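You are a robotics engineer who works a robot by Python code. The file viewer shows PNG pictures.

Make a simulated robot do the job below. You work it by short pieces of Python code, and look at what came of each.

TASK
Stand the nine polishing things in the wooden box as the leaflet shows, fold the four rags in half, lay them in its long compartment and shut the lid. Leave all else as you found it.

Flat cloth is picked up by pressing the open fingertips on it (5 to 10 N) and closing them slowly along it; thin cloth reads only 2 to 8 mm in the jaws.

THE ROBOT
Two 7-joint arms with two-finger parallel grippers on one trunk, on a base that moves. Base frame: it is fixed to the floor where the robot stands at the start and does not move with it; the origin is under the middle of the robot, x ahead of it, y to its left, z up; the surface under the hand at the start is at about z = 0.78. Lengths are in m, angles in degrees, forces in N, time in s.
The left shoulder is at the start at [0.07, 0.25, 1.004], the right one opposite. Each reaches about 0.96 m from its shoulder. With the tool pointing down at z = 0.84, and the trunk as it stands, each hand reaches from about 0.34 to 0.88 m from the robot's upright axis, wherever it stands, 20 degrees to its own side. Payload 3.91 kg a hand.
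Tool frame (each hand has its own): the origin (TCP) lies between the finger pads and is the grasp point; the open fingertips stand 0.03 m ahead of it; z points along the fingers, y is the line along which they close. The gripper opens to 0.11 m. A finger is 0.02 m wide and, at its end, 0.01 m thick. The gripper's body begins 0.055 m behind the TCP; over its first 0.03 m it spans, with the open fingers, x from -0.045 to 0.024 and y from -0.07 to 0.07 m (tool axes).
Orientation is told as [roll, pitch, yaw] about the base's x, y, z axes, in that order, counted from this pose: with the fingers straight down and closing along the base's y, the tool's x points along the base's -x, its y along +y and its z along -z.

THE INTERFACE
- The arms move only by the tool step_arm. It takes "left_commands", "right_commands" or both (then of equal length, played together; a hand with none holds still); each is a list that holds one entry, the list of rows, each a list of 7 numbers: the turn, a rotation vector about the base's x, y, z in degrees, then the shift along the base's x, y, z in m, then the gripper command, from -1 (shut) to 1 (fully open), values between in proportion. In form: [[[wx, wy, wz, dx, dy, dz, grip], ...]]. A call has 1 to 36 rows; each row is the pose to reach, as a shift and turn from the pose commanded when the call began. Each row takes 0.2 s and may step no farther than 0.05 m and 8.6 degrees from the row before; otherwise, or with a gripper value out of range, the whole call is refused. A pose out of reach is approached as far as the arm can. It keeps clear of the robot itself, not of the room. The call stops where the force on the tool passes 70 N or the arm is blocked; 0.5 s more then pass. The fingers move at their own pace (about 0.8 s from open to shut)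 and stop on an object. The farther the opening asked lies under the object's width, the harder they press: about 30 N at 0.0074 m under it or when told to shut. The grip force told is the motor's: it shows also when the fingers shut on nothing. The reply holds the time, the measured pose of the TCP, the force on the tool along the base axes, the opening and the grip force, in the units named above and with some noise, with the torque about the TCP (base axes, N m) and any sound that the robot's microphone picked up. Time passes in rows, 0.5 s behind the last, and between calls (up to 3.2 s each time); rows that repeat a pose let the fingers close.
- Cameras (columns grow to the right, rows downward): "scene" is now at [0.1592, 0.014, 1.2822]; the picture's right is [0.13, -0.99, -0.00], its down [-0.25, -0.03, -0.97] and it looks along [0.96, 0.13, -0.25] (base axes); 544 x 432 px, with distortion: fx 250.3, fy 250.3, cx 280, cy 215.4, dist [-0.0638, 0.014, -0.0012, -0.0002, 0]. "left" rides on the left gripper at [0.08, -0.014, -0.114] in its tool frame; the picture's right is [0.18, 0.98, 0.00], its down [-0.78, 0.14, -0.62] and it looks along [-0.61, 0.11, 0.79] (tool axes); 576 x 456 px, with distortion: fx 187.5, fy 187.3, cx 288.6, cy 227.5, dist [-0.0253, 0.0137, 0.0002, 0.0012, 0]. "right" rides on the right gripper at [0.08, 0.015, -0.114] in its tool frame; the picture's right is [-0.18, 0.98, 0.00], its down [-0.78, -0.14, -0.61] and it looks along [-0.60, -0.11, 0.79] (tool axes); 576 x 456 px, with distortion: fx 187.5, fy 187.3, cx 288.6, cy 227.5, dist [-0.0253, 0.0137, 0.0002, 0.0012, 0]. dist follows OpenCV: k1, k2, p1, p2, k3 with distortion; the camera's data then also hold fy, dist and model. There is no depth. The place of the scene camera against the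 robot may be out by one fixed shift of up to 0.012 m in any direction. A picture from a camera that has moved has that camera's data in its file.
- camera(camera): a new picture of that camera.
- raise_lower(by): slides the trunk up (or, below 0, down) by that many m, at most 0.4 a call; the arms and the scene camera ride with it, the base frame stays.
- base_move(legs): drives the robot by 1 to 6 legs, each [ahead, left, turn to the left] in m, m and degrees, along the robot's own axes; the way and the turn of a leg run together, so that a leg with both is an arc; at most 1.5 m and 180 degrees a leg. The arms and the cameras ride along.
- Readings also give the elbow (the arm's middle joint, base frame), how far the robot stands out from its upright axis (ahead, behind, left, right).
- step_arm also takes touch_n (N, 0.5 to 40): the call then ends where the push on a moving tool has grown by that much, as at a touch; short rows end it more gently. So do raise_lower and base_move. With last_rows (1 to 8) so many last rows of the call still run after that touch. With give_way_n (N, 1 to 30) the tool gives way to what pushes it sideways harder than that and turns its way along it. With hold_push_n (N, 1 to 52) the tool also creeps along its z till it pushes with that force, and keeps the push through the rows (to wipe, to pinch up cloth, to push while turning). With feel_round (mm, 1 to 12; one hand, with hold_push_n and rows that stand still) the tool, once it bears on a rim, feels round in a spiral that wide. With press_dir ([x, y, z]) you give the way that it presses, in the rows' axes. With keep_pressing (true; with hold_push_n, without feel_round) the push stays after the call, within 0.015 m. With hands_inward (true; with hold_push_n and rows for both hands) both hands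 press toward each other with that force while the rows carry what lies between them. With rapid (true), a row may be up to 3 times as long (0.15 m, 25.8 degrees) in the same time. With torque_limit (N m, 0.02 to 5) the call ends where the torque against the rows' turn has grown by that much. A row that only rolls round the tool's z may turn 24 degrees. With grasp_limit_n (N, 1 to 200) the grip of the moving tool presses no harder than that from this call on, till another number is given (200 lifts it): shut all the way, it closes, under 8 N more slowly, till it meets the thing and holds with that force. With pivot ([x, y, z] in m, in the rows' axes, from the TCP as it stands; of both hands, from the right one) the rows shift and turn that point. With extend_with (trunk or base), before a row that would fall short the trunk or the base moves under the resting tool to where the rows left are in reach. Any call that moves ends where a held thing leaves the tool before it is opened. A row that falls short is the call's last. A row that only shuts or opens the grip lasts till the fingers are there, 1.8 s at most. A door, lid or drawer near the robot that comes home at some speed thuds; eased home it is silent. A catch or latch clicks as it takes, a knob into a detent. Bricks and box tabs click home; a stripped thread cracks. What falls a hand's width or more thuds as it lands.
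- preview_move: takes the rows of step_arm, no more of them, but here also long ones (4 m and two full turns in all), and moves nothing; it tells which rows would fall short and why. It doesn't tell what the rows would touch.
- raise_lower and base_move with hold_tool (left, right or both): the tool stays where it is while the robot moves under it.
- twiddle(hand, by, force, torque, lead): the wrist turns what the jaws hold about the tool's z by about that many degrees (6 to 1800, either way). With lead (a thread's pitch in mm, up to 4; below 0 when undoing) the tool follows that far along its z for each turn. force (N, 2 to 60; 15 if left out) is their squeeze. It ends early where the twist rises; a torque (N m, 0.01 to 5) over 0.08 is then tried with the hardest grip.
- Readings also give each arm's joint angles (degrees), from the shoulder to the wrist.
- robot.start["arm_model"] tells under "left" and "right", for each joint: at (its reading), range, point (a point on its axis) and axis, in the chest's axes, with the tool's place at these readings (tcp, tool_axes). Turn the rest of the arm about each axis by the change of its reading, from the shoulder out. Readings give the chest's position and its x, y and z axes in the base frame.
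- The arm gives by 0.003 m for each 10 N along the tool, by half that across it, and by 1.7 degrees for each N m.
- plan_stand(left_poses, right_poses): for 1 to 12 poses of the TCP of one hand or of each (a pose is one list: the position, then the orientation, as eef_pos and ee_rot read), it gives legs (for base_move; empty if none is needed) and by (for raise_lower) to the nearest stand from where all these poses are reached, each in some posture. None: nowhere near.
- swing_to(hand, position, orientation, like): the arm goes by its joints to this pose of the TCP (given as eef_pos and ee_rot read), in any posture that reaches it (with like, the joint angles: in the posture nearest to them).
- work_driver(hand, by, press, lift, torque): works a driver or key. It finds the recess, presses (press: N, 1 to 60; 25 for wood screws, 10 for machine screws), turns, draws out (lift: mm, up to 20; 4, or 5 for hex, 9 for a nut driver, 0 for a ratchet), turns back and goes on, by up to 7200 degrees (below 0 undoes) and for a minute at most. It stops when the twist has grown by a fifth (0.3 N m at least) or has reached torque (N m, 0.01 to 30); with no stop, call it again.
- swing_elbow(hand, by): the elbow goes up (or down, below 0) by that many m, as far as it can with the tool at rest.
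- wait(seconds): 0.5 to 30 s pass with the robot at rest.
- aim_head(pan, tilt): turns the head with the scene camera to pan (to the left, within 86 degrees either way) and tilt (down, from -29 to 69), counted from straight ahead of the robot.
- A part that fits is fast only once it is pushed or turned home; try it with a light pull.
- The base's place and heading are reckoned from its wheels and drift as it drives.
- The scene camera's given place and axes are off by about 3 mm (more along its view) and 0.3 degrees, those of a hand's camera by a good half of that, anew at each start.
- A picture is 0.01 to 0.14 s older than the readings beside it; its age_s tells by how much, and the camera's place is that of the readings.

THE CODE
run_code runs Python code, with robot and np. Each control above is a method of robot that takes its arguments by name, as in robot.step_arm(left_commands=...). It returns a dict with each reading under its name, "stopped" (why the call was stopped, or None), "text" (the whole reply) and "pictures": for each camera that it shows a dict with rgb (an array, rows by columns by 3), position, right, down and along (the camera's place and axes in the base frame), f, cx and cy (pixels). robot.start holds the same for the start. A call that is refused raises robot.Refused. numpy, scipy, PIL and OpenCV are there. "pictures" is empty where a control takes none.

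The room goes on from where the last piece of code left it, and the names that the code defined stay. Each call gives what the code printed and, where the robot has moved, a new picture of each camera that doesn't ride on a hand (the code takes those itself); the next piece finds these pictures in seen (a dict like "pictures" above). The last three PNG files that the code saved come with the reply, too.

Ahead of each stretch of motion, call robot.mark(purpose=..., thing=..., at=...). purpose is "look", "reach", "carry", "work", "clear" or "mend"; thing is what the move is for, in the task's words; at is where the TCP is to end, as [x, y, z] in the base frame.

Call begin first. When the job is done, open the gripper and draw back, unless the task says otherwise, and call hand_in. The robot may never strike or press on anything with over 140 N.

Request:
begin()

```text
The code runs in /workdir/runs/start0.
t: 0.0
left_eef_pos: [0.622, 0.3092, 1.1712]
left_ee_rot: [-0.3, 0.4, 0.4]
left_force: [0.0, 0.0, 0.0]
left_torque: [0.0, 0.0, 0.0]
left_width: 0.1101
left_grasp_force: 0.0
left_joint angles: [142.4, 33.0, -126.8, 68.8, 130.4, -102.8, 26.6]
left_elbow: [0.2902, 0.4539, 1.27]
right_eef_pos: [0.6336, -0.2796, 1.0984]
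right_ee_rot: [-0.2, -0.1, 0.3]
right_force: [0.0, 0.0, 0.0]
right_torque: [0.0, 0.0, 0.0]
right_width: 0.1101
right_grasp_force: 0.0
right_joint angles: [134.0, 35.9, -118.9, 76.8, -56.9, 97.8, -146.1]
right_elbow: [0.3172, -0.47, 1.2291]
trunk travel left (down, up): [-0.439, 0.501]
robot x, y, heading: [-0.0029, 0.0014, 0.1]
stands out: [0.69, 0.29, 0.54, 0.56]
chest position: [0.004, -0.0002, 1.0039]
chest axes: [[1.0, 0.0, -0.004], [0.0, 1.0, 0.0], [0.004, 0.0, 1.0]]
head pan, tilt: [7.7, 14.3]
at 0 s; pictures: scene
```

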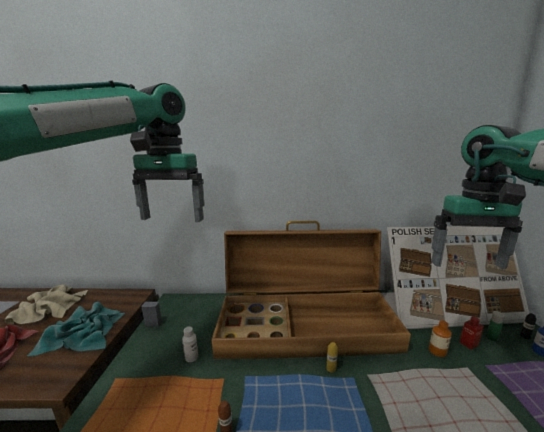

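```python
from PIL import Image
import cv2, os
print(os.getcwd())
print(robot.start.keys())
print(robot.start['arm_model'])
def save(p,name,s=2):
    im=Image.fromarray(np.asarray(p['rgb']).astype(np.uint8))
    im=im.resize((int(im.width*s),int(im.height*s)),Image.LANCZOS)
    im.save(name)
P={}
for c in ['scene','left','right']:
    r=robot.camera(camera=c)
    p=r['pictures'][c]; P[c]=p
    print({k:v for k,v in p.items() if k!='rgb'})
    save(p,c+'.png')
```

```text
/workdir/runs/start0
dict_keys(['stopped', 'text', 't', 'left_eef_pos', 'left_ee_rot', 'left_force', 'left_torque', 'left_width', 'left_grasp_force', 'left_joint angles', 'left_elbow', 'right_eef_pos', 'right_ee_rot', 'right_force', 'right_torque', 'right_width', 'right_grasp_force', 'right_joint angles', 'right_elbow', 'trunk travel left (down, up)', 'robot x, y, heading', 'stands out', 'chest position', 'chest axes', 'head pan, tilt', 'pictures', 'arm_model'])
{'left': {'at': [142.38, 32.96, -126.8, 68.82, 130.36, -102.77, 26.58], 'range': [[-66.0, 170.0], [-23.0, 147.0], [-147.0, 147.0], [2.0, 144.0], [-164.0, 164.0], [-115.0, 115.0], [-172.0, 172.0]], 'point': [[0.066, 0.1744, 0.0006], [0.066, 0.25, 0.0006], [0.1272, 0.3153, 0.0806], [0.2846, 0.4542, 0.2669], [0.3923, 0.4183, 0.306], [0.6124, 0.3101, 0.3625], [0.6125, 0.3098, 0.3075]], 'axis': [[0.0, -1.0, 0.0], [-0.7945, 0.0, 0.6073], [-0.5095, -0.544, -0.6667], [0.4382, 0.5027, -0.7452], [-0.8746, 0.4298, -0.2244], [-0.4419, -0.897, 0.0041], [-0.0013, 0.0052, 1.0]], 'slides': [False, False, False, False, False, False, False], 'tcp': [0.6126, 0.3091, 0.1725], 'tool_axes': [[-1.0, -0.0062, -0.0013], [-0.0062, 1.0, -0.0052], [0.0013, -0.0052, -1.0]]}, 'right': {'at': [134.01, 35.9, -118.91, 76.82, -56.9, 97.76, -146.12], 'range': [[-66.0, 170.0], [-23.0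, 147.0], [-147.0, 147.0], [2.0, 144.0], [-164.0, 164.0], [-115.0, 115.0], [-172.0, 172.0]], 'point': [[0.066, -0.1744, 0.0006], [0.066, -0.25, 0.0006], [0.1357, -0.3204, 0.0684], [0.3123, -0.4704, 0.2269], [0.4173, -0.4191, 0.2544], [0.6233, -0.279, 0.2897], [0.6238, -0.2792, 0.2347]], 'axis': [[0.0, -1.0, 0.0], [0.6976, 0.0, -0.7165], [0.5804, -0.5863, 0.5651], [-0.4076, 0.3916, 0.8249], [0.8187, 0.5568, 0.1402], [-0.5614, 0.8275, -0.0081], [0.009, -0.0037, -1.0]], 'slides': [False, False, False, False, False, False, False], 'tcp': [0.625, -0.2797, 0.0997], 'tool_axes': [[-0.9999, -0.0047, -0.009], [-0.0047, 1.0, -0.0038], [0.009, -0.0037, -1.0]]}}
{'position': array([0.1592, 0.014 , 1.2822]), 'right': array([ 1.334e-01, -9.911e-01, -5.000e-04]), 'down': array([-0.2491, -0.033 , -0.9679]), 'along': array([ 0.9592,  0.1293, -0.2513]), 'f': 250.3, 'cx': 280.0, 'cy': 215.4, 'fy': 250.3, 'dist': array([-0.0638,  0.014 , -0.0012, -0.0002,  0.    ]), 'model': 'radial', 'age_s': 0.087}
{'position': array([0.5427, 0.2952, 1.284 ]), 'right': array([-0.1834,  0.9831, -0.0049]), 'down': array([0.7792, 0.1484, 0.609 ]), 'along': array([ 0.5994,  0.1079, -0.7932]), 'f': 187.5, 'cx': 288.6, 'cy': 227.5, 'fy': 187.3, 'dist': array([-0.0253,  0.0137,  0.0002,  0.0012,  0.    ]), 'model': 'radial', 'age_s': 0.078}
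{'position': array([ 0.5539, -0.2655,  1.2119]), 'right': array([ 0.1742,  0.9847, -0.0046]), 'down': array([ 0.7758, -0.1343,  0.6165]), 'along': array([ 0.6065, -0.111 , -0.7873]), 'f': 187.5, 'cx': 288.6, 'cy': 227.5, 'fy': 187.3, 'dist': array([-0.0253,  0.0137,  0.0002,  0.0012,  0.    ]), 'model': 'radial', 'age_s': 0.097}
at 0 s; pictures: scene.png, left.png, right.png
```

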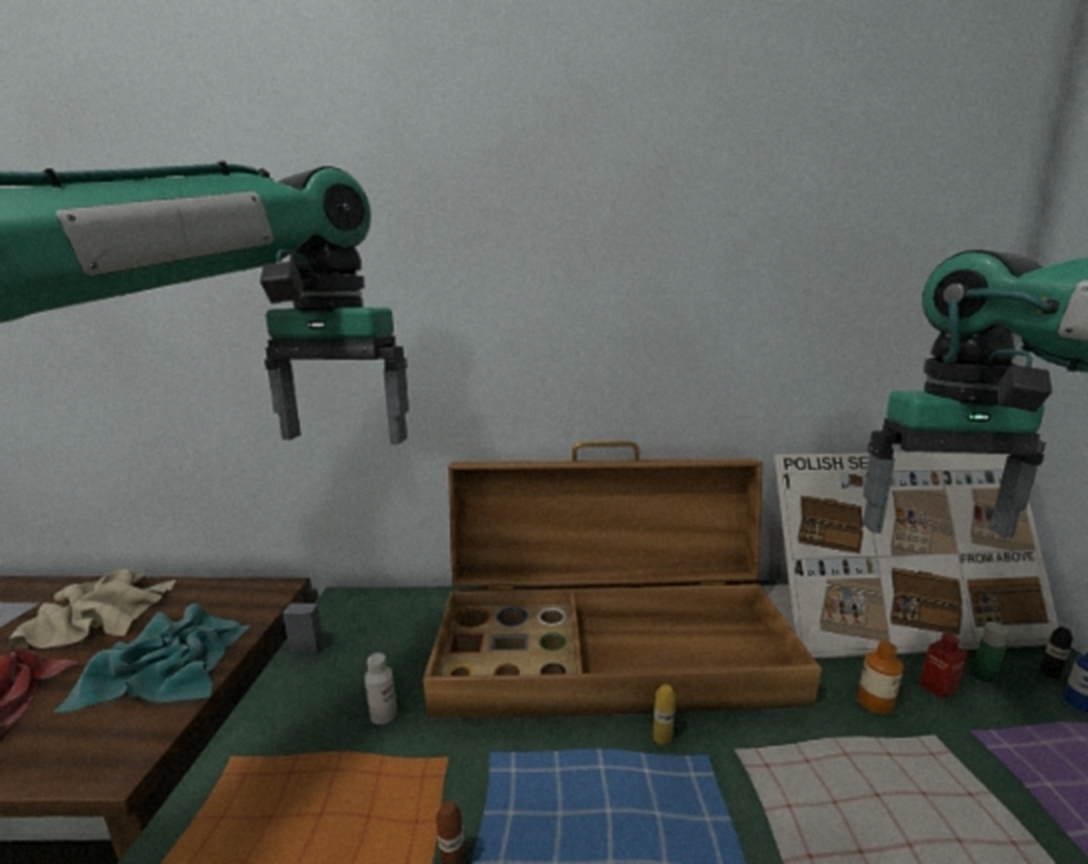

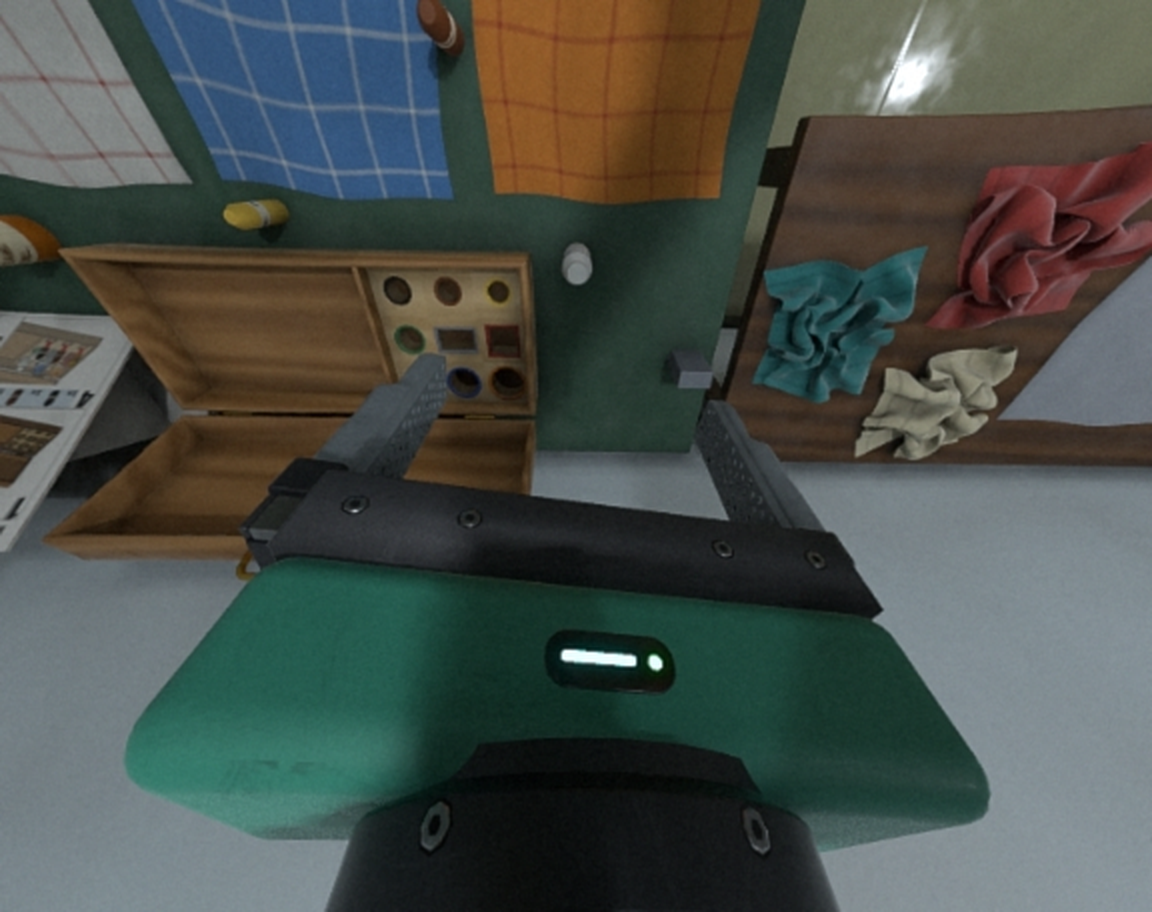

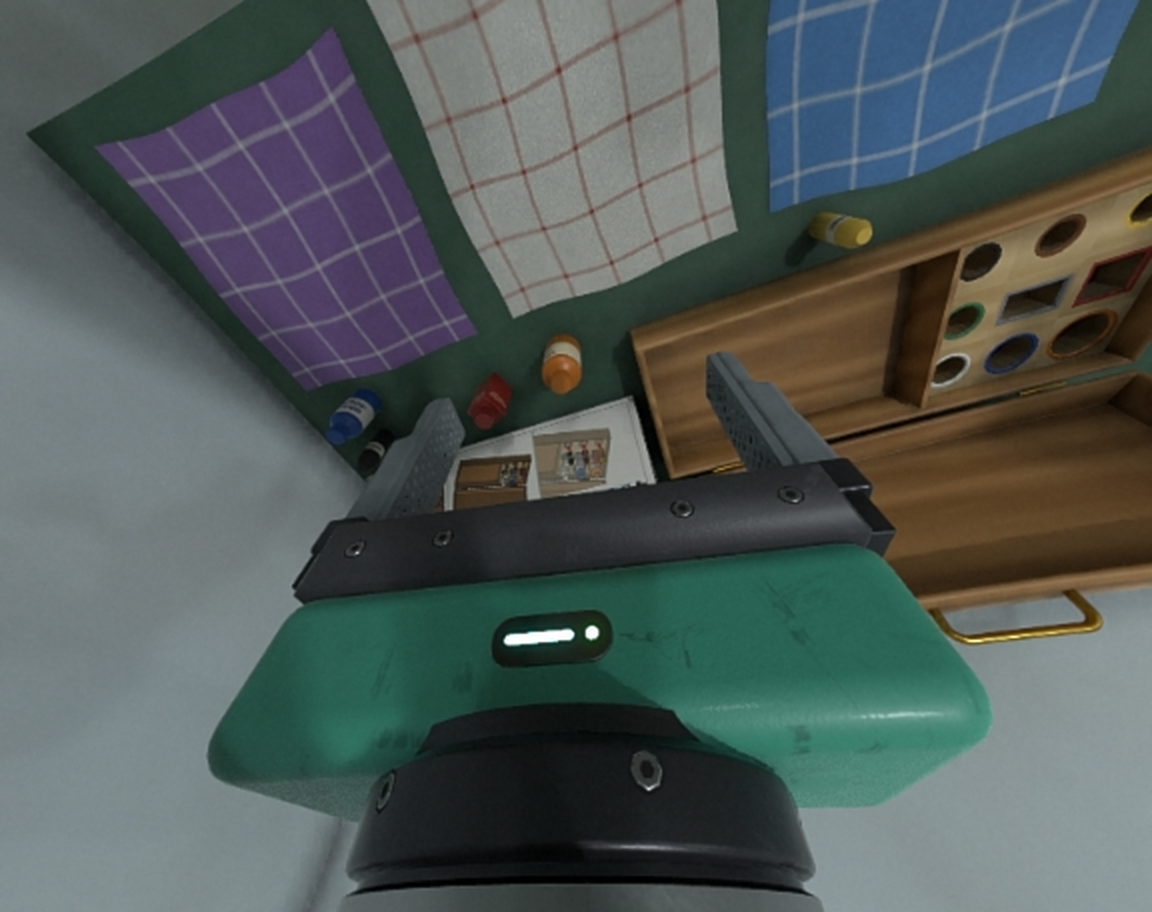

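```python
from scipy.spatial.transform import Rotation as Rot
def Kof(p): return np.array([[p['f'],0,p['cx']],[0,p.get('fy',p['f']),p['cy']],[0,0,1.]])
def Rof(p):
    M=np.array([p['right'],p['down'],p['along']],float)
    u,_,vt=np.linalg.svd(M); return u@vt
def ray(p,uv):
    uv=np.array(uv,float).reshape(-1,1,2)
    n=cv2.undistortPointsIter(uv,Kof(p),np.array(p['dist'],float),None,None,(3,50,1e-9)).reshape(-1,2)
    d=np.c_[n,np.ones(len(n))]@Rof(p)
    return d/np.linalg.norm(d,axis=1,keepdims=True)
def onz(p,uv,z):
    d=ray(p,uv); o=np.array(p['position'])
    t=(z-o[2])/d[:,2]
    r=o+d*t[:,None]
    return r[0] if np.ndim(uv)==1 else r
def proj(p,X):
    X=np.array(X,float); one=X.ndim==1
    Y=(X.reshape(-1,3)-p['position'])@Rof(p).T
    uv,_=cv2.projectPoints(Y,np.zeros(3),np.zeros(3),Kof(p),np.array(p['dist'],float))
    uv=uv.reshape(-1,2)
    return uv[0] if one else uv
def tri(obs):
    A=np.zeros((3,3));b=np.zeros(3)
    for p,uv in obs:
        d=ray(p,uv)[0];M=np.eye(3)-np.outer(d,d);A+=M;b+=M@p['position']
    X=np.linalg.solve(A,b)
    return X,[np.round(proj(p,X)-uv,1) for p,uv in obs]
def snap(c,n=6):
    ims=[]
    for i in range(n):
        p=robot.camera(camera=c)['pictures'][c]; ims.append(p['rgb'].astype(float))
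    p=dict(p); p['rgb']=np.clip(np.mean(ims,0),0,255); return p
def crop(p,box,name,s=6,gain=1.0,grid=0,gamma=1.0,pts=None,rot=False):
    x0,y0,x1,y1=[int(v) for v in box]
    H,W=p['rgb'].shape[:2]
    x0=max(x0,0);y0=max(y0,0);x1=min(x1,W);y1=min(y1,H)
    a=np.clip((np.asarray(p['rgb'],float)[y0:y1,x0:x1]/255*gain),0,1)**gamma*255
    a=cv2.resize(a.astype(np.float32),None,fx=s,fy=s,interpolation=cv2.INTER_CUBIC)
    a=np.ascontiguousarray(np.clip(a,0,255).astype(np.uint8))
    if grid:
        for x in range((x0//grid+1)*grid,x1,grid):
            X=int((x-x0+.5)*s); cv2.line(a,(X,0),(X,8),(255,255,0),1); cv2.putText(a,str(x),(X-12,20),0,0.4,(255,255,0),1)
            for y in range((y0//grid+1)*grid,y1,grid):
                cv2.circle(a,(X,int((y-y0+.5)*s)),1,(255,255,0),-1)
        for y in range((y0//grid+1)*grid,y1,grid):
            Y=int((y-y0+.5)*s); cv2.line(a,(0,Y),(8,Y),(255,255,0),1); cv2.putText(a,str(y),(10,Y+4),0,0.4,(255,255,0),1)
    if pts is not None:
        for u,v in np.reshape(pts,(-1,2)):
            if abs(u)<5000 and abs(v)<5000: cv2.circle(a,(int((u-x0+.5)*s),int((v-y0+.5)*s)),2,(255,0,255),-1)
    if rot: a=a[::-1,::-1]
    Image.fromarray(a).save(name)
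    return a
S0=snap('scene');L0=snap('left');R0=snap('right')
robot.mark(purpose='look',thing='leaflet, polishing things and rags',at=robot.start['right_eef_pos'])
r=robot.aim_head(pan=-15,tilt=40)
print(r['text'])
S1=snap('scene')
crop(S1,(0,0,544,432),'s1.png',s=2.5,gain=1.4)
crop(S0,(380,215,544,345),'s0l.png',s=8,gain=1.4)
```

```text
t: 1.3
left_eef_pos: [0.6223, 0.3091, 1.1713]
left_ee_rot: [-0.3, 0.4, 0.4]
left_force: [0.1, 0.0, 0.0]
left_torque: [0.0, 0.02, 0.0]
left_width: 0.1101
left_grasp_force: 0.0
left_joint angles: [142.3, 32.9, -126.8, 68.7, 130.4, -102.8, 26.5]
left_elbow: [0.2902, 0.4539, 1.27]
right_eef_pos: [0.6339, -0.2797, 1.0984]
right_ee_rot: [-0.2, 0.0, 0.3]
right_force: [0.0, 0.0, 0.0]
right_torque: [0.0, 0.0, 0.0]
right_width: 0.1101
right_grasp_force: 0.0
right_joint angles: [134.0, 35.9, -118.9, 76.7, -56.9, 97.8, -146.2]
right_elbow: [0.3172, -0.47, 1.2291]
trunk travel left (down, up): [-0.439, 0.501]
robot x, y, heading: [-0.0029, 0.0014, 0.1]
stands out: [0.69, 0.29, 0.54, 0.56]
chest position: [0.004, -0.0002, 1.0039]
chest axes: [[1.0, 0.0, -0.004], [0.0, 1.0, 0.0], [0.004, 0.0, 1.0]]
head pan, tilt: [-14.9, 40.0]
at 1 s; pictures: scene, s1.png, s0l.png
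```

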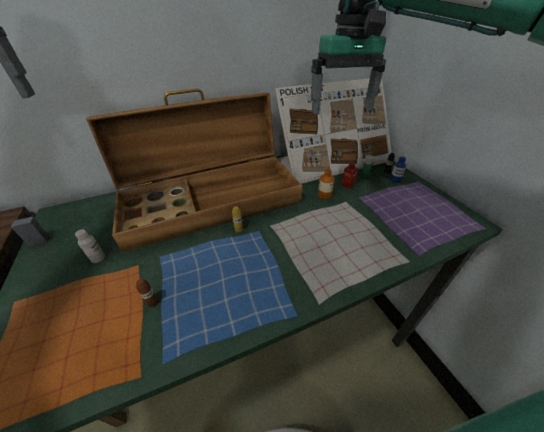

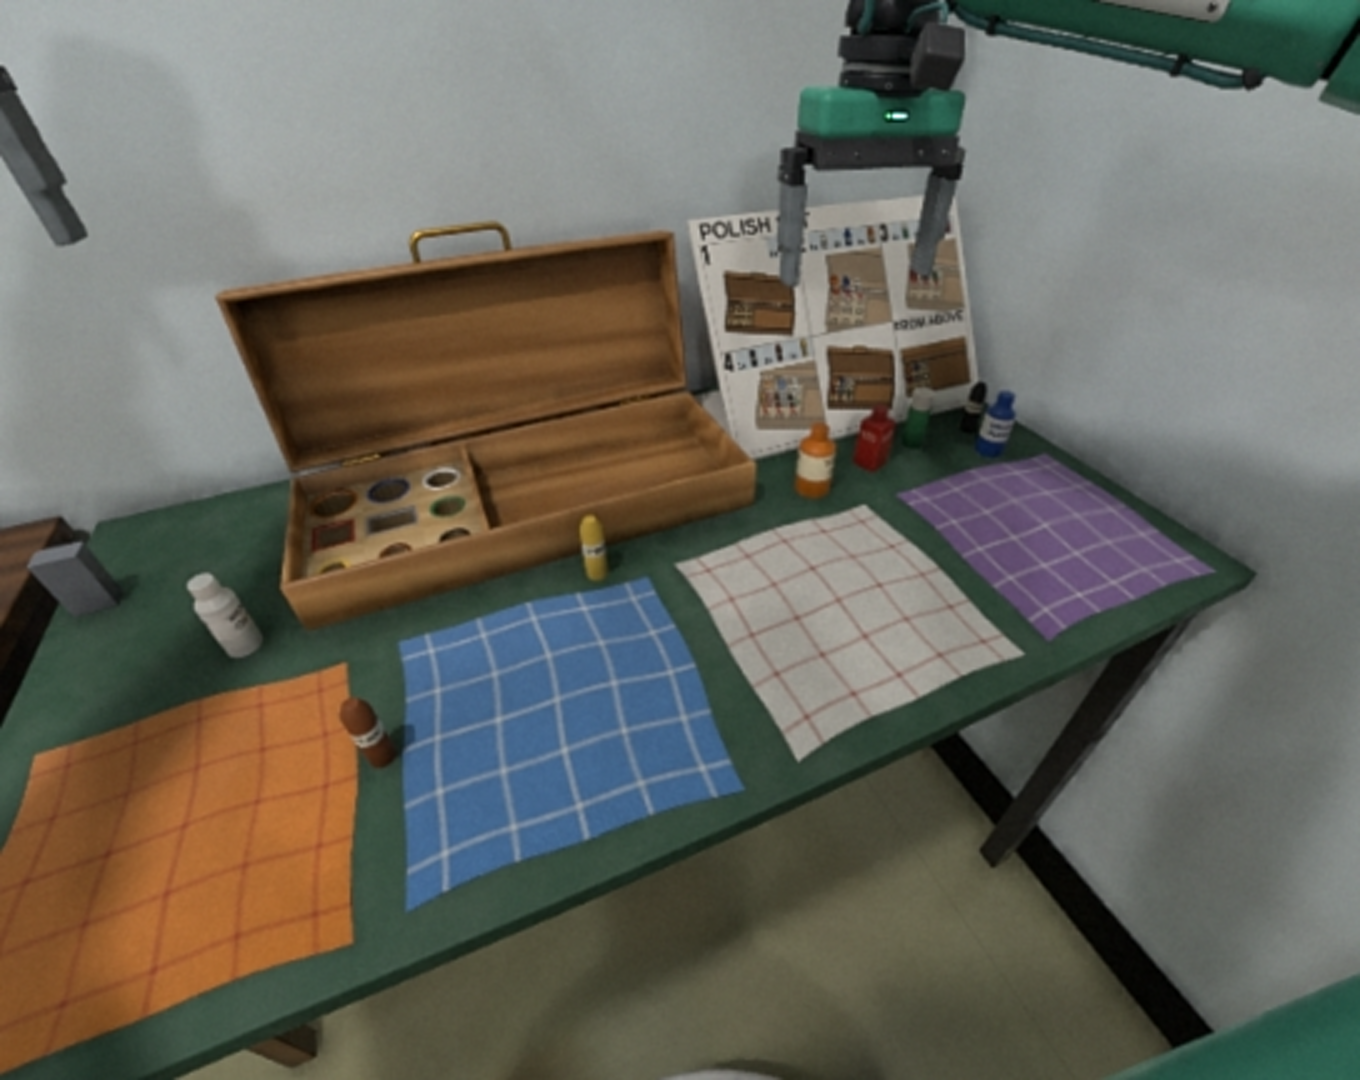

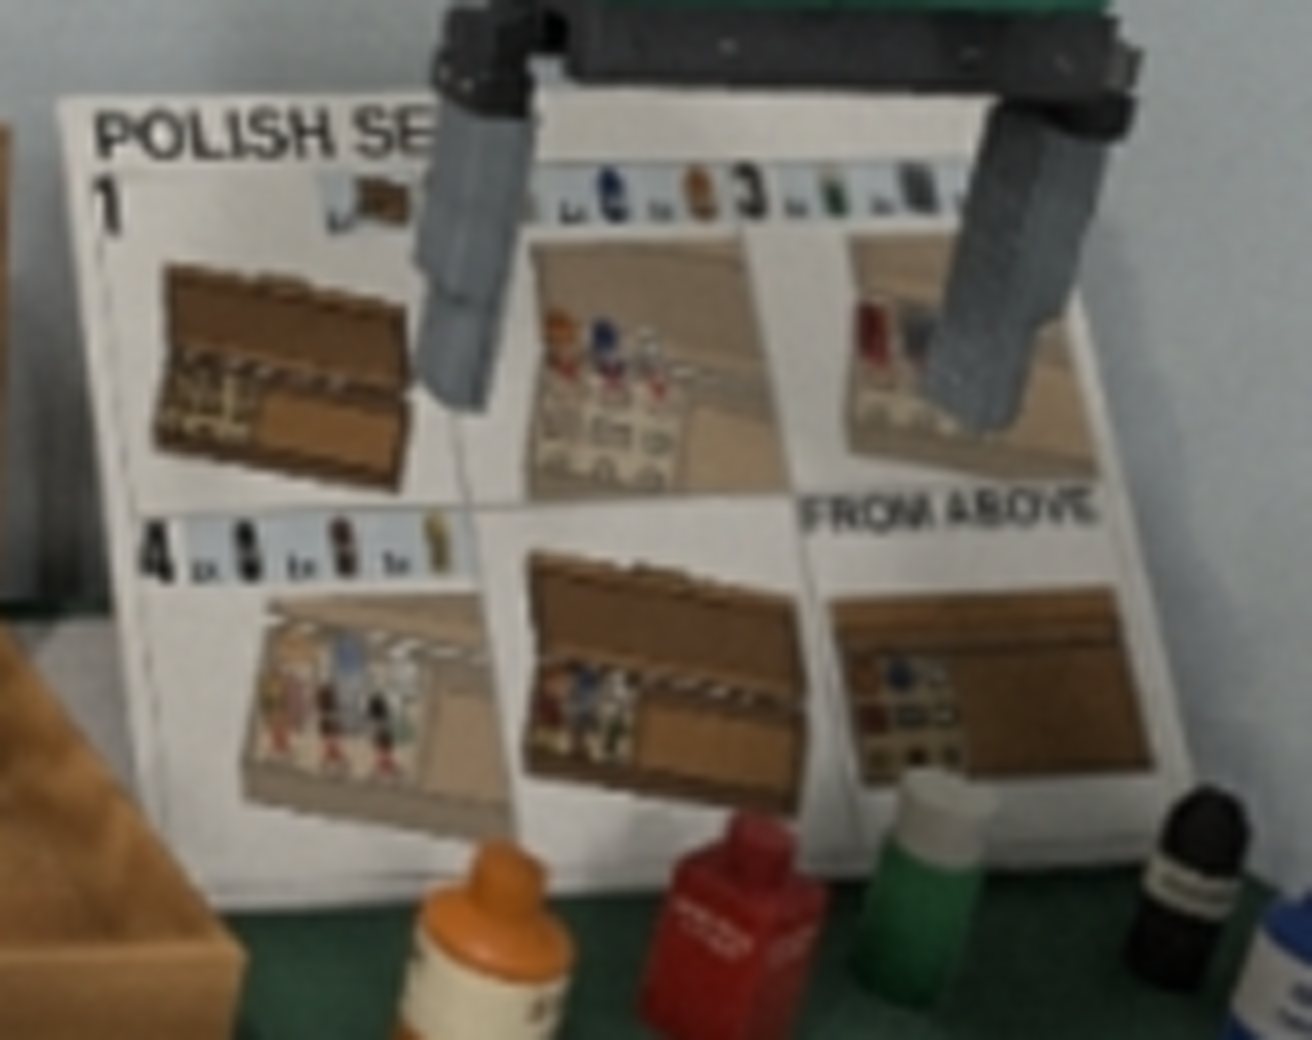

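```python
crop(L0,(160,110,290,230),'a.png',s=9,gain=1.4,grid=10)
crop(R0,(440,70,576,220),'b.png',s=8,gain=1.4,grid=10)
crop(S1,(100,160,230,260),'c.png',s=9,gain=1.6,grid=10)
```

```text
at 1 s; pictures: a.png, b.png, c.png
```

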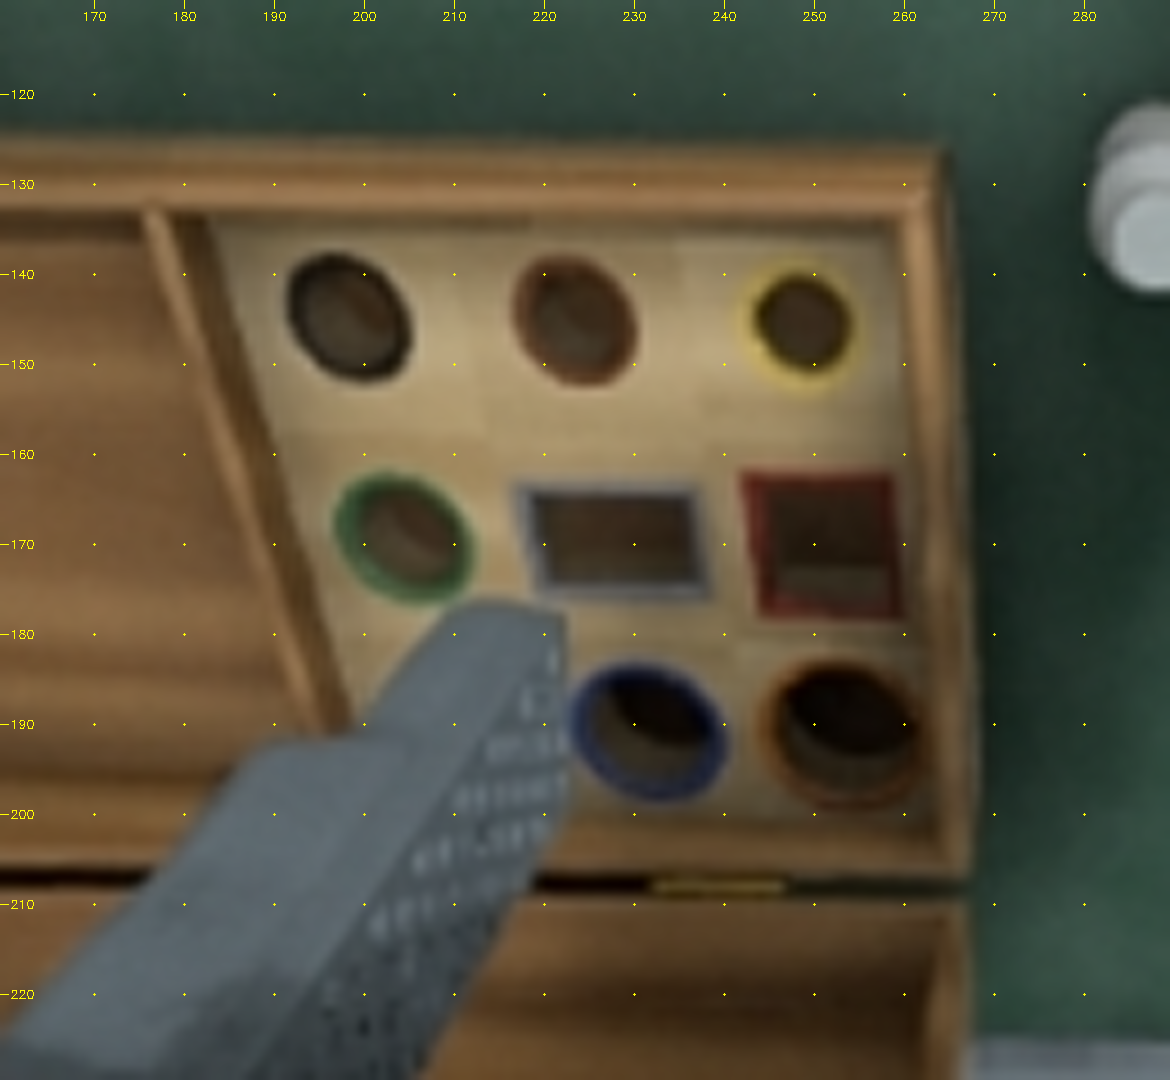

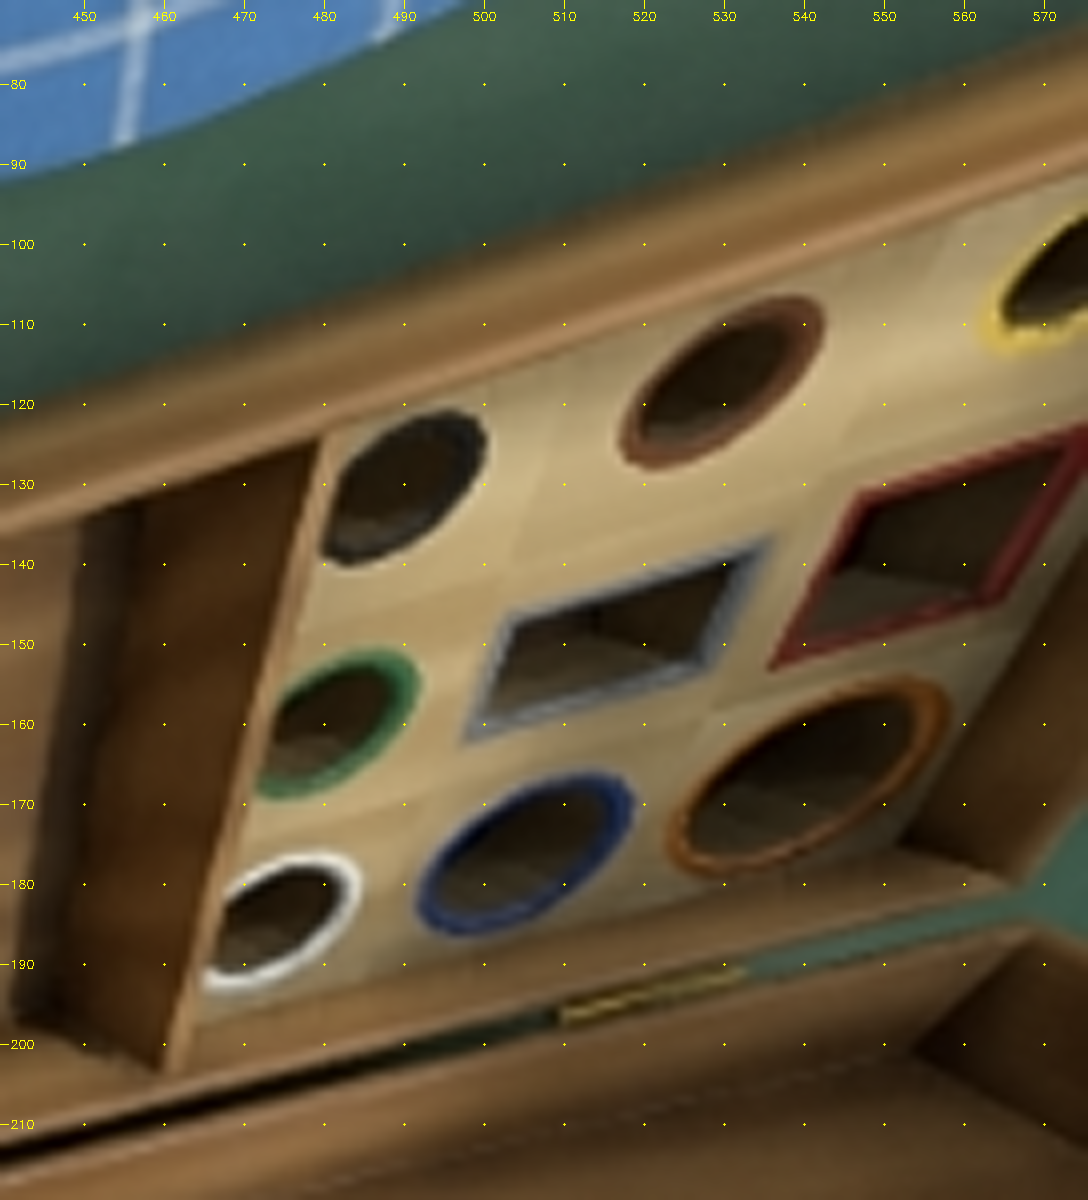

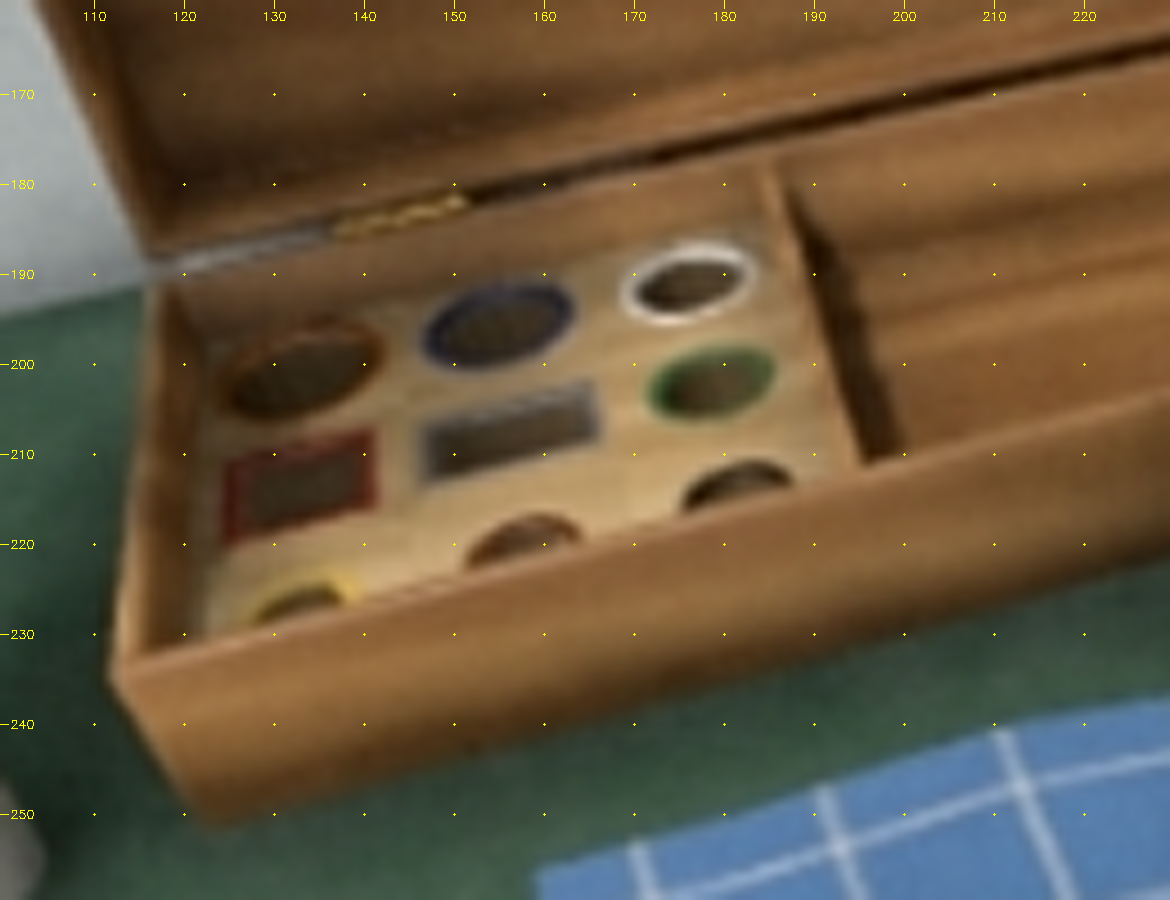

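```python
np.set_printoptions(precision=4,suppress=True,linewidth=160)
def C(x0,y0,s): return lambda X,Y: np.array([x0+X/s-.5,y0+Y/s-.5])
a=C(160,110,9);b=C(440,70,8);c=C(100,160,9)
H={'black':[(L0,a(349,318)),(R0,b(404,488))],
'brown':[(L0,a(575,321)),(R0,b(722,381))],
'green':[(L0,a(404,538)),(R0,b(337,725)),(S1,c(712,382))],
'grey':[(L0,a(612,541)),(R0,b(615,640)),(S1,c(510,436))],
'red':[(L0,a(823,546)),(R0,b(938,549)),(S1,c(299,487))],
'blue':[(L0,a(649,732)),(R0,b(525,853)),(S1,c(498,326))],
'orange':[(L0,a(845,732)),(R0,b(808,775)),(S1,c(302,369))],
'white':[(R0,b(279,922)),(S1,c(689,285))],
'cornerFL':[(L0,a(928,205)),(S1,c(110,680))],
'cornerFLbot':[(L0,a(948,150)),(S1,c(205,830))],
}
for k,v in H.items():
    print(k,*tri(v))
print('yellow',onz(L0,a(802,326),0.81))
crop(S1,(280,140,440,230),'c.png',s=8,gain=1.6,grid=10)
crop(R0,(140,150,340,260),'b.png',s=7,gain=1.5,grid=10)
crop(S0,(400,290,544,380),'a.png',s=9,gain=1.7,grid=10)
```

```text
black [0.6941 0.1011 0.8121] [array([ 0. , -0.1]), array([-0. ,  0.1])]
brown [0.6844 0.1602 0.8105] [array([ 0. , -0.2]), array([-0.1,  0.3])]
green [0.7528 0.1091 0.8156] [array([-1.1,  0.2]), array([0. , 0.8]), array([-0.8,  1.1])]
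grey [0.7431 0.1683 0.8142] [array([-0.8,  0. ]), array([0.3, 0.9]), array([-0.5,  1. ])]
red [0.7341 0.228  0.8139] [array([-0.8,  0.2]), array([0.7, 0.7]), array([-0.4,  1. ])]
blue [0.8024 0.1783 0.8144] [array([-1. ,  0.1]), array([0.7, 1.1]), array([-0.5,  1.4])]
orange [0.7917 0.2371 0.815 ] [array([-1.3,  0.3]), array([1.3, 1.3]), array([-0.5,  1.8])]
white [0.8073 0.1151 0.8196] [array([0.4, 0.2]), array([0.2, 0.2])]
cornerFL [0.6356 0.2511 0.8352] [array([-0.6,  0.4]), array([-0.6,  0.5])]
cornerFLbot [0.633  0.2491 0.7792] [array([-0.7,  0.5]), array([-0.7,  0.6])]
yellow [0.6753 0.2198 0.81  ]
at 1 s; pictures: c.png, b.png, a.png
```

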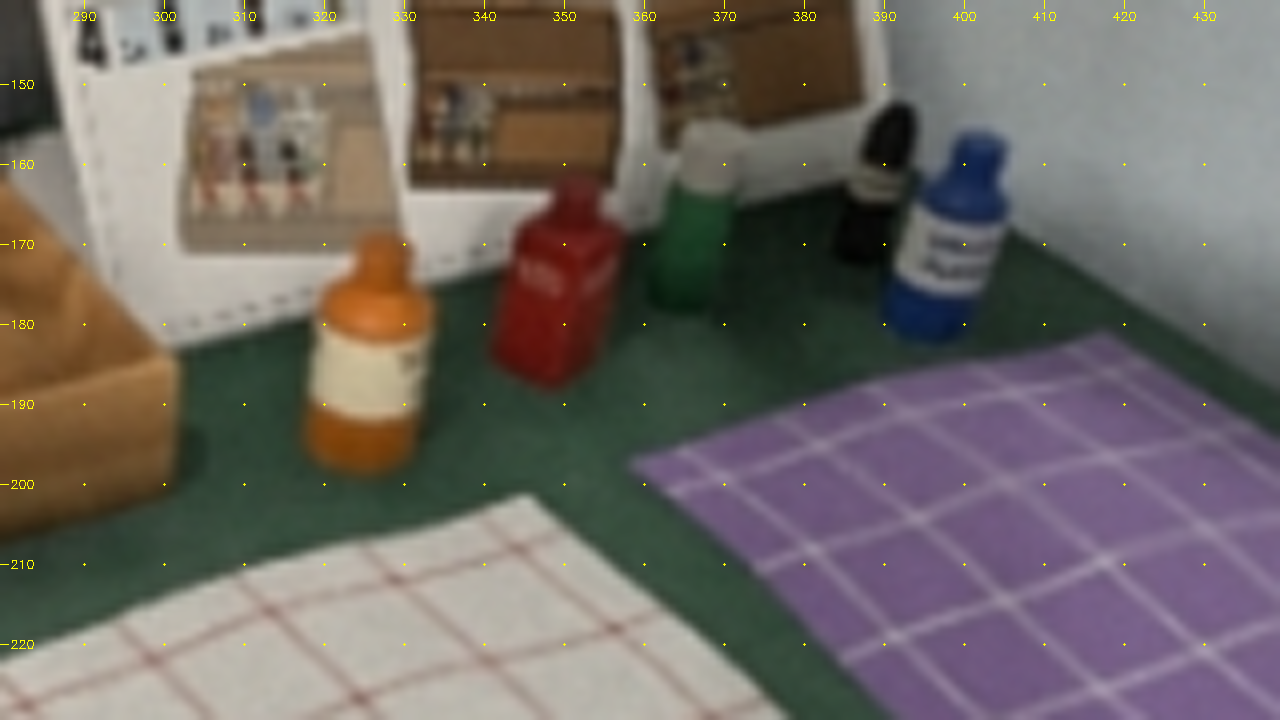

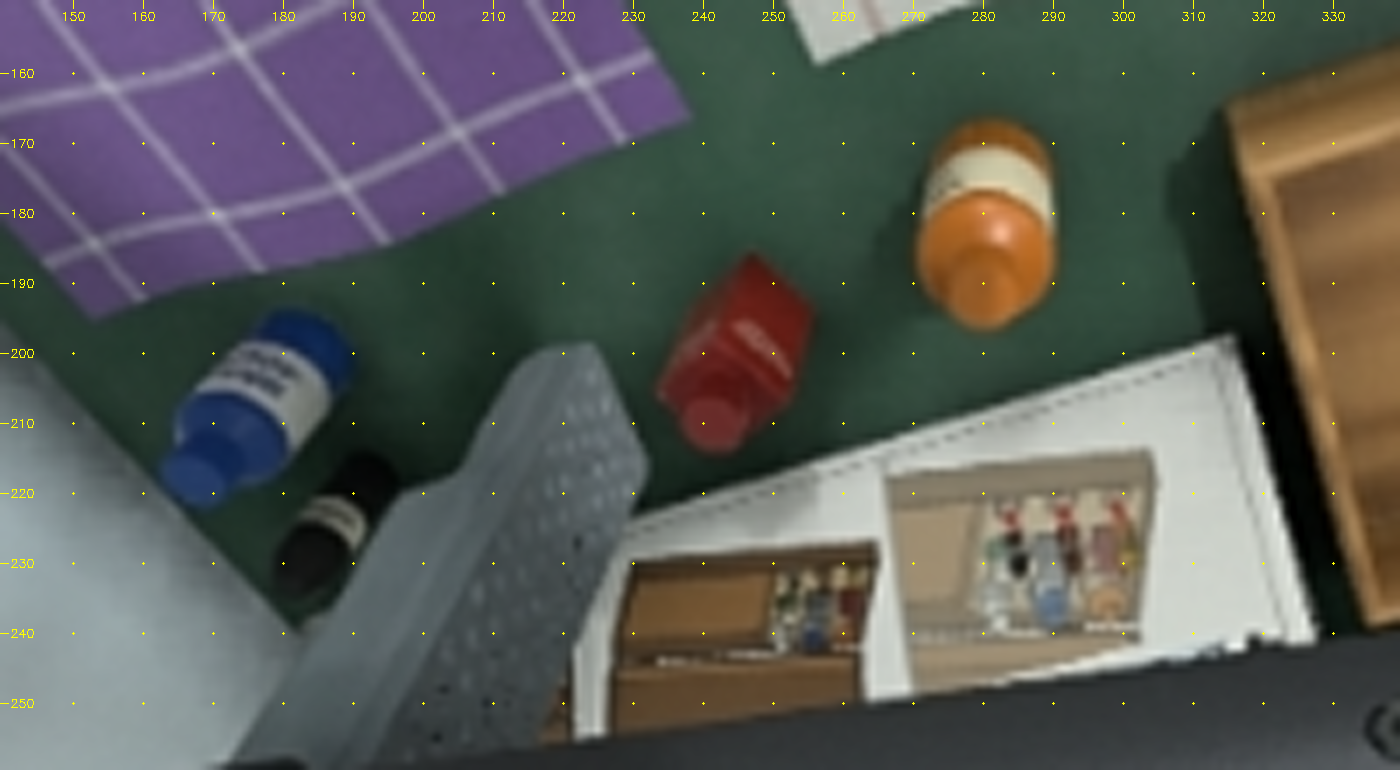

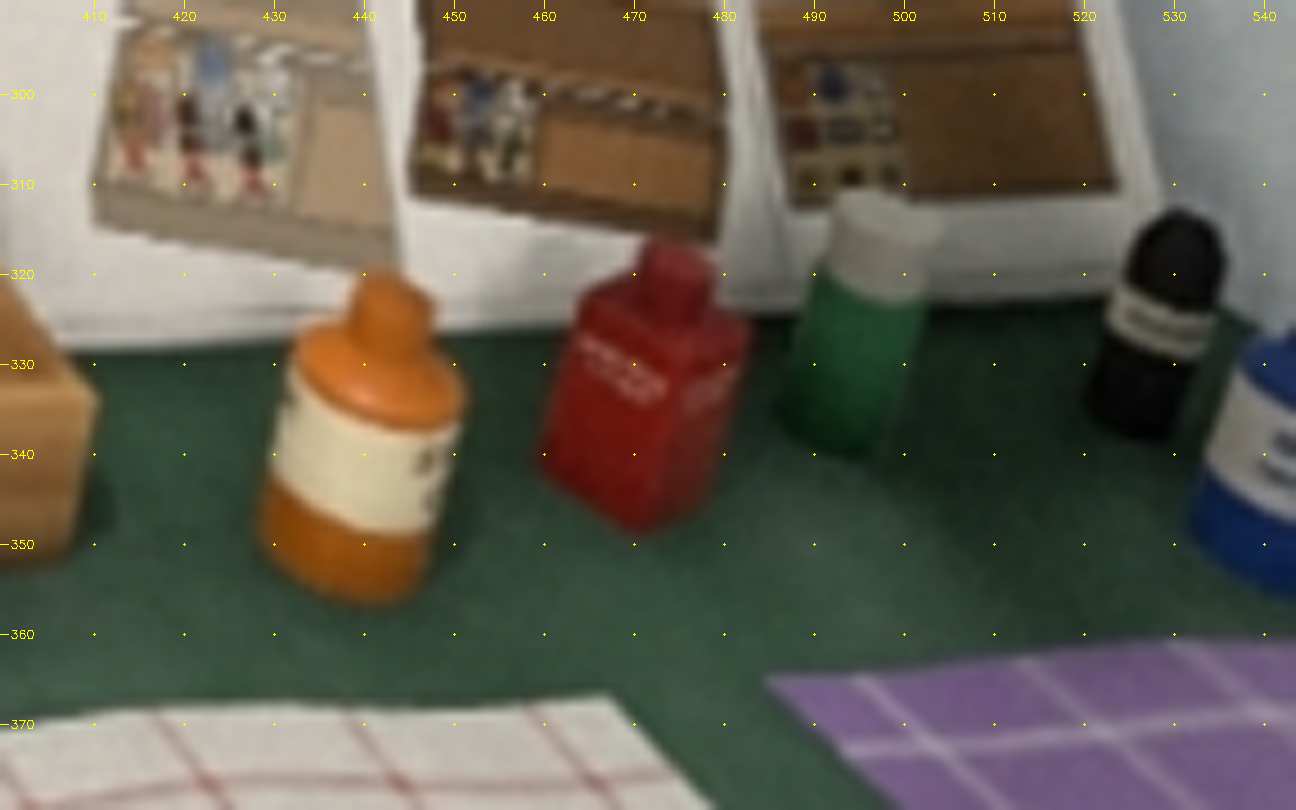

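```python
a=C(400,290,9);b=C(140,150,7);c=C(280,140,8)
H2={'orange_top':[(S0,a(395,292)),(R0,b(982,296)),(S1,c(385,246))],
'red_top':[(S0,a(680,255)),(R0,b(716,425)),(S1,c(578,186))],
'blue_top':[(R0,b(196,477)),(S1,c(982,142))],
'black_top':[(S0,a(1185,220)),(R0,b(298,578)),(S1,c(900,108))],
'purple_c':[(S0,a(765,678)),(R0,b(692,117)),(S1,c(628,462))],
'purple_c2':[(R0,b(90,320)),(S1,c(1105,332))],
'white_c':[(S0,a(610,696)),(R0,b(818,66)),(S1,c(527,493))],
'boxFRtop':[(S0,a(97,398)),(R0,b(1258,185)),(S1,c(178,362))],
'boxFRbot':[(S0,a(72,562)),(R0,b(1225,103)),(S1,c(174,490))],
'red_corner':[(S0,a(645,535)),(R0,b(752,252)),(S1,c(555,390))],
}
for k,v in H2.items():
    print(k,*tri(v))
def ortho(p,z,xr,yr,res=0.001,gain=1.4,grid=0.05,name=None,pts=None):
    xs=np.arange(xr[1],xr[0],-res); ys=np.arange(yr[1],yr[0],-res)
    X,Y=np.meshgrid(xs,ys,indexing='ij')
    Pw=np.stack([X,Y,np.full_like(X,z)],-1).reshape(-1,3)
    Yc=(Pw-p['position'])@Rof(p).T
    x=Yc[:,0]/Yc[:,2];y=Yc[:,1]/Yc[:,2];r2=x*x+y*y
    k1,k2,p1,p2,k3=p['dist']
    rad=1+k1*r2+k2*r2**2
    u=p['f']*(x*rad+2*p1*x*y+p2*(r2+2*x*x))+p['cx']; v=p['fy']*(y*rad+p1*(r2+2*y*y)+2*p2*x*y)+p['cy']
    u[Yc[:,2]<0.01]=-99
    im=cv2.remap(np.asarray(p['rgb'],np.float32),u.reshape(X.shape).astype(np.float32),v.reshape(X.shape).astype(np.float32),cv2.INTER_CUBIC)
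    im=np.ascontiguousarray(np.clip(im*gain,0,255).astype(np.uint8))
    if grid:
        gx=np.arange(np.ceil(xr[0]/grid)*grid,xr[1],grid); gy=np.arange(np.ceil(yr[0]/grid)*grid,yr[1],grid)
        for x in gx:
            i=int(round((xr[1]-x)/res)); cv2.putText(im,'%.2f'%x,(2,i+4),0,0.4,(255,255,0),1)
            for y in gy: cv2.circle(im,(int(round((yr[1]-y)/res)),i),1,(255,255,0),-1)
        for y in gy:
            cv2.putText(im,'%.2f'%y,(int(round((yr[1]-y)/res))-16,12),0,0.36,(255,255,0),1)
    if pts is not None:
        for q in pts: cv2.circle(im,(int(round((yr[1]-q[1])/res)),int(round((xr[1]-q[0])/res))),2,(255,0,255),-1)
    if name: Image.fromarray(im).save(name)
    return im
ortho(S1,0.78,(0.2,1.05),(-0.85,0.65),name='a.png');ortho(L0,0.78,(0.2,1.05),(-0.85,0.65),name='b.png');ortho(R0,0.78,(0.2,1.05),(-0.85,0.65),name='c.png');
```

```text
orange_top [ 0.7189 -0.3168  0.8765] [array([-0.6,  0.1]), array([-1.4, -0.6]), array([-0.6, -0.5])]
red_top [ 0.7488 -0.4089  0.8725] [array([-1.2, -0. ]), array([-2.4, -0.8]), array([-0.9, -0.4])]
blue_top [ 0.7415 -0.5829  0.8707] [array([-2.5,  0. ]), array([-1.6,  0.4])]
black_top [ 0.7901 -0.5805  0.8638] [array([-1.3,  0.3]), array([-3.3, -0.1]), array([-1.4,  0. ])]
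purple_c [ 0.6819 -0.4118  0.7888] [array([-0.9, -0.1]), array([-2. , -0.7]), array([-1. , -0.2])]
purple_c2 [ 0.7173 -0.6598  0.7845] [array([-1.9, -0. ]), array([-1.3,  0.4])]
white_c [ 0.673  -0.366   0.7889] [array([-1.3, -0.5]), array([-1.9, -0.8]), array([-0.6, -0.1])]
boxFRtop [ 0.7106 -0.237   0.8455] [array([-1.2, -1. ]), array([-2.5, -1.6]), array([-0.9, -0.4])]
boxFRbot [ 0.707  -0.2384  0.7906] [array([-0.7, -0.4]), array([-1.3, -0.8]), array([-0.5, -0.3])]
red_corner [ 0.73   -0.4059  0.7917] [array([-1.2, -0.2]), array([-1.9, -0.7]), array([-0.6, -0.3])]
at 1 s; pictures: a.png, b.png, c.png
```

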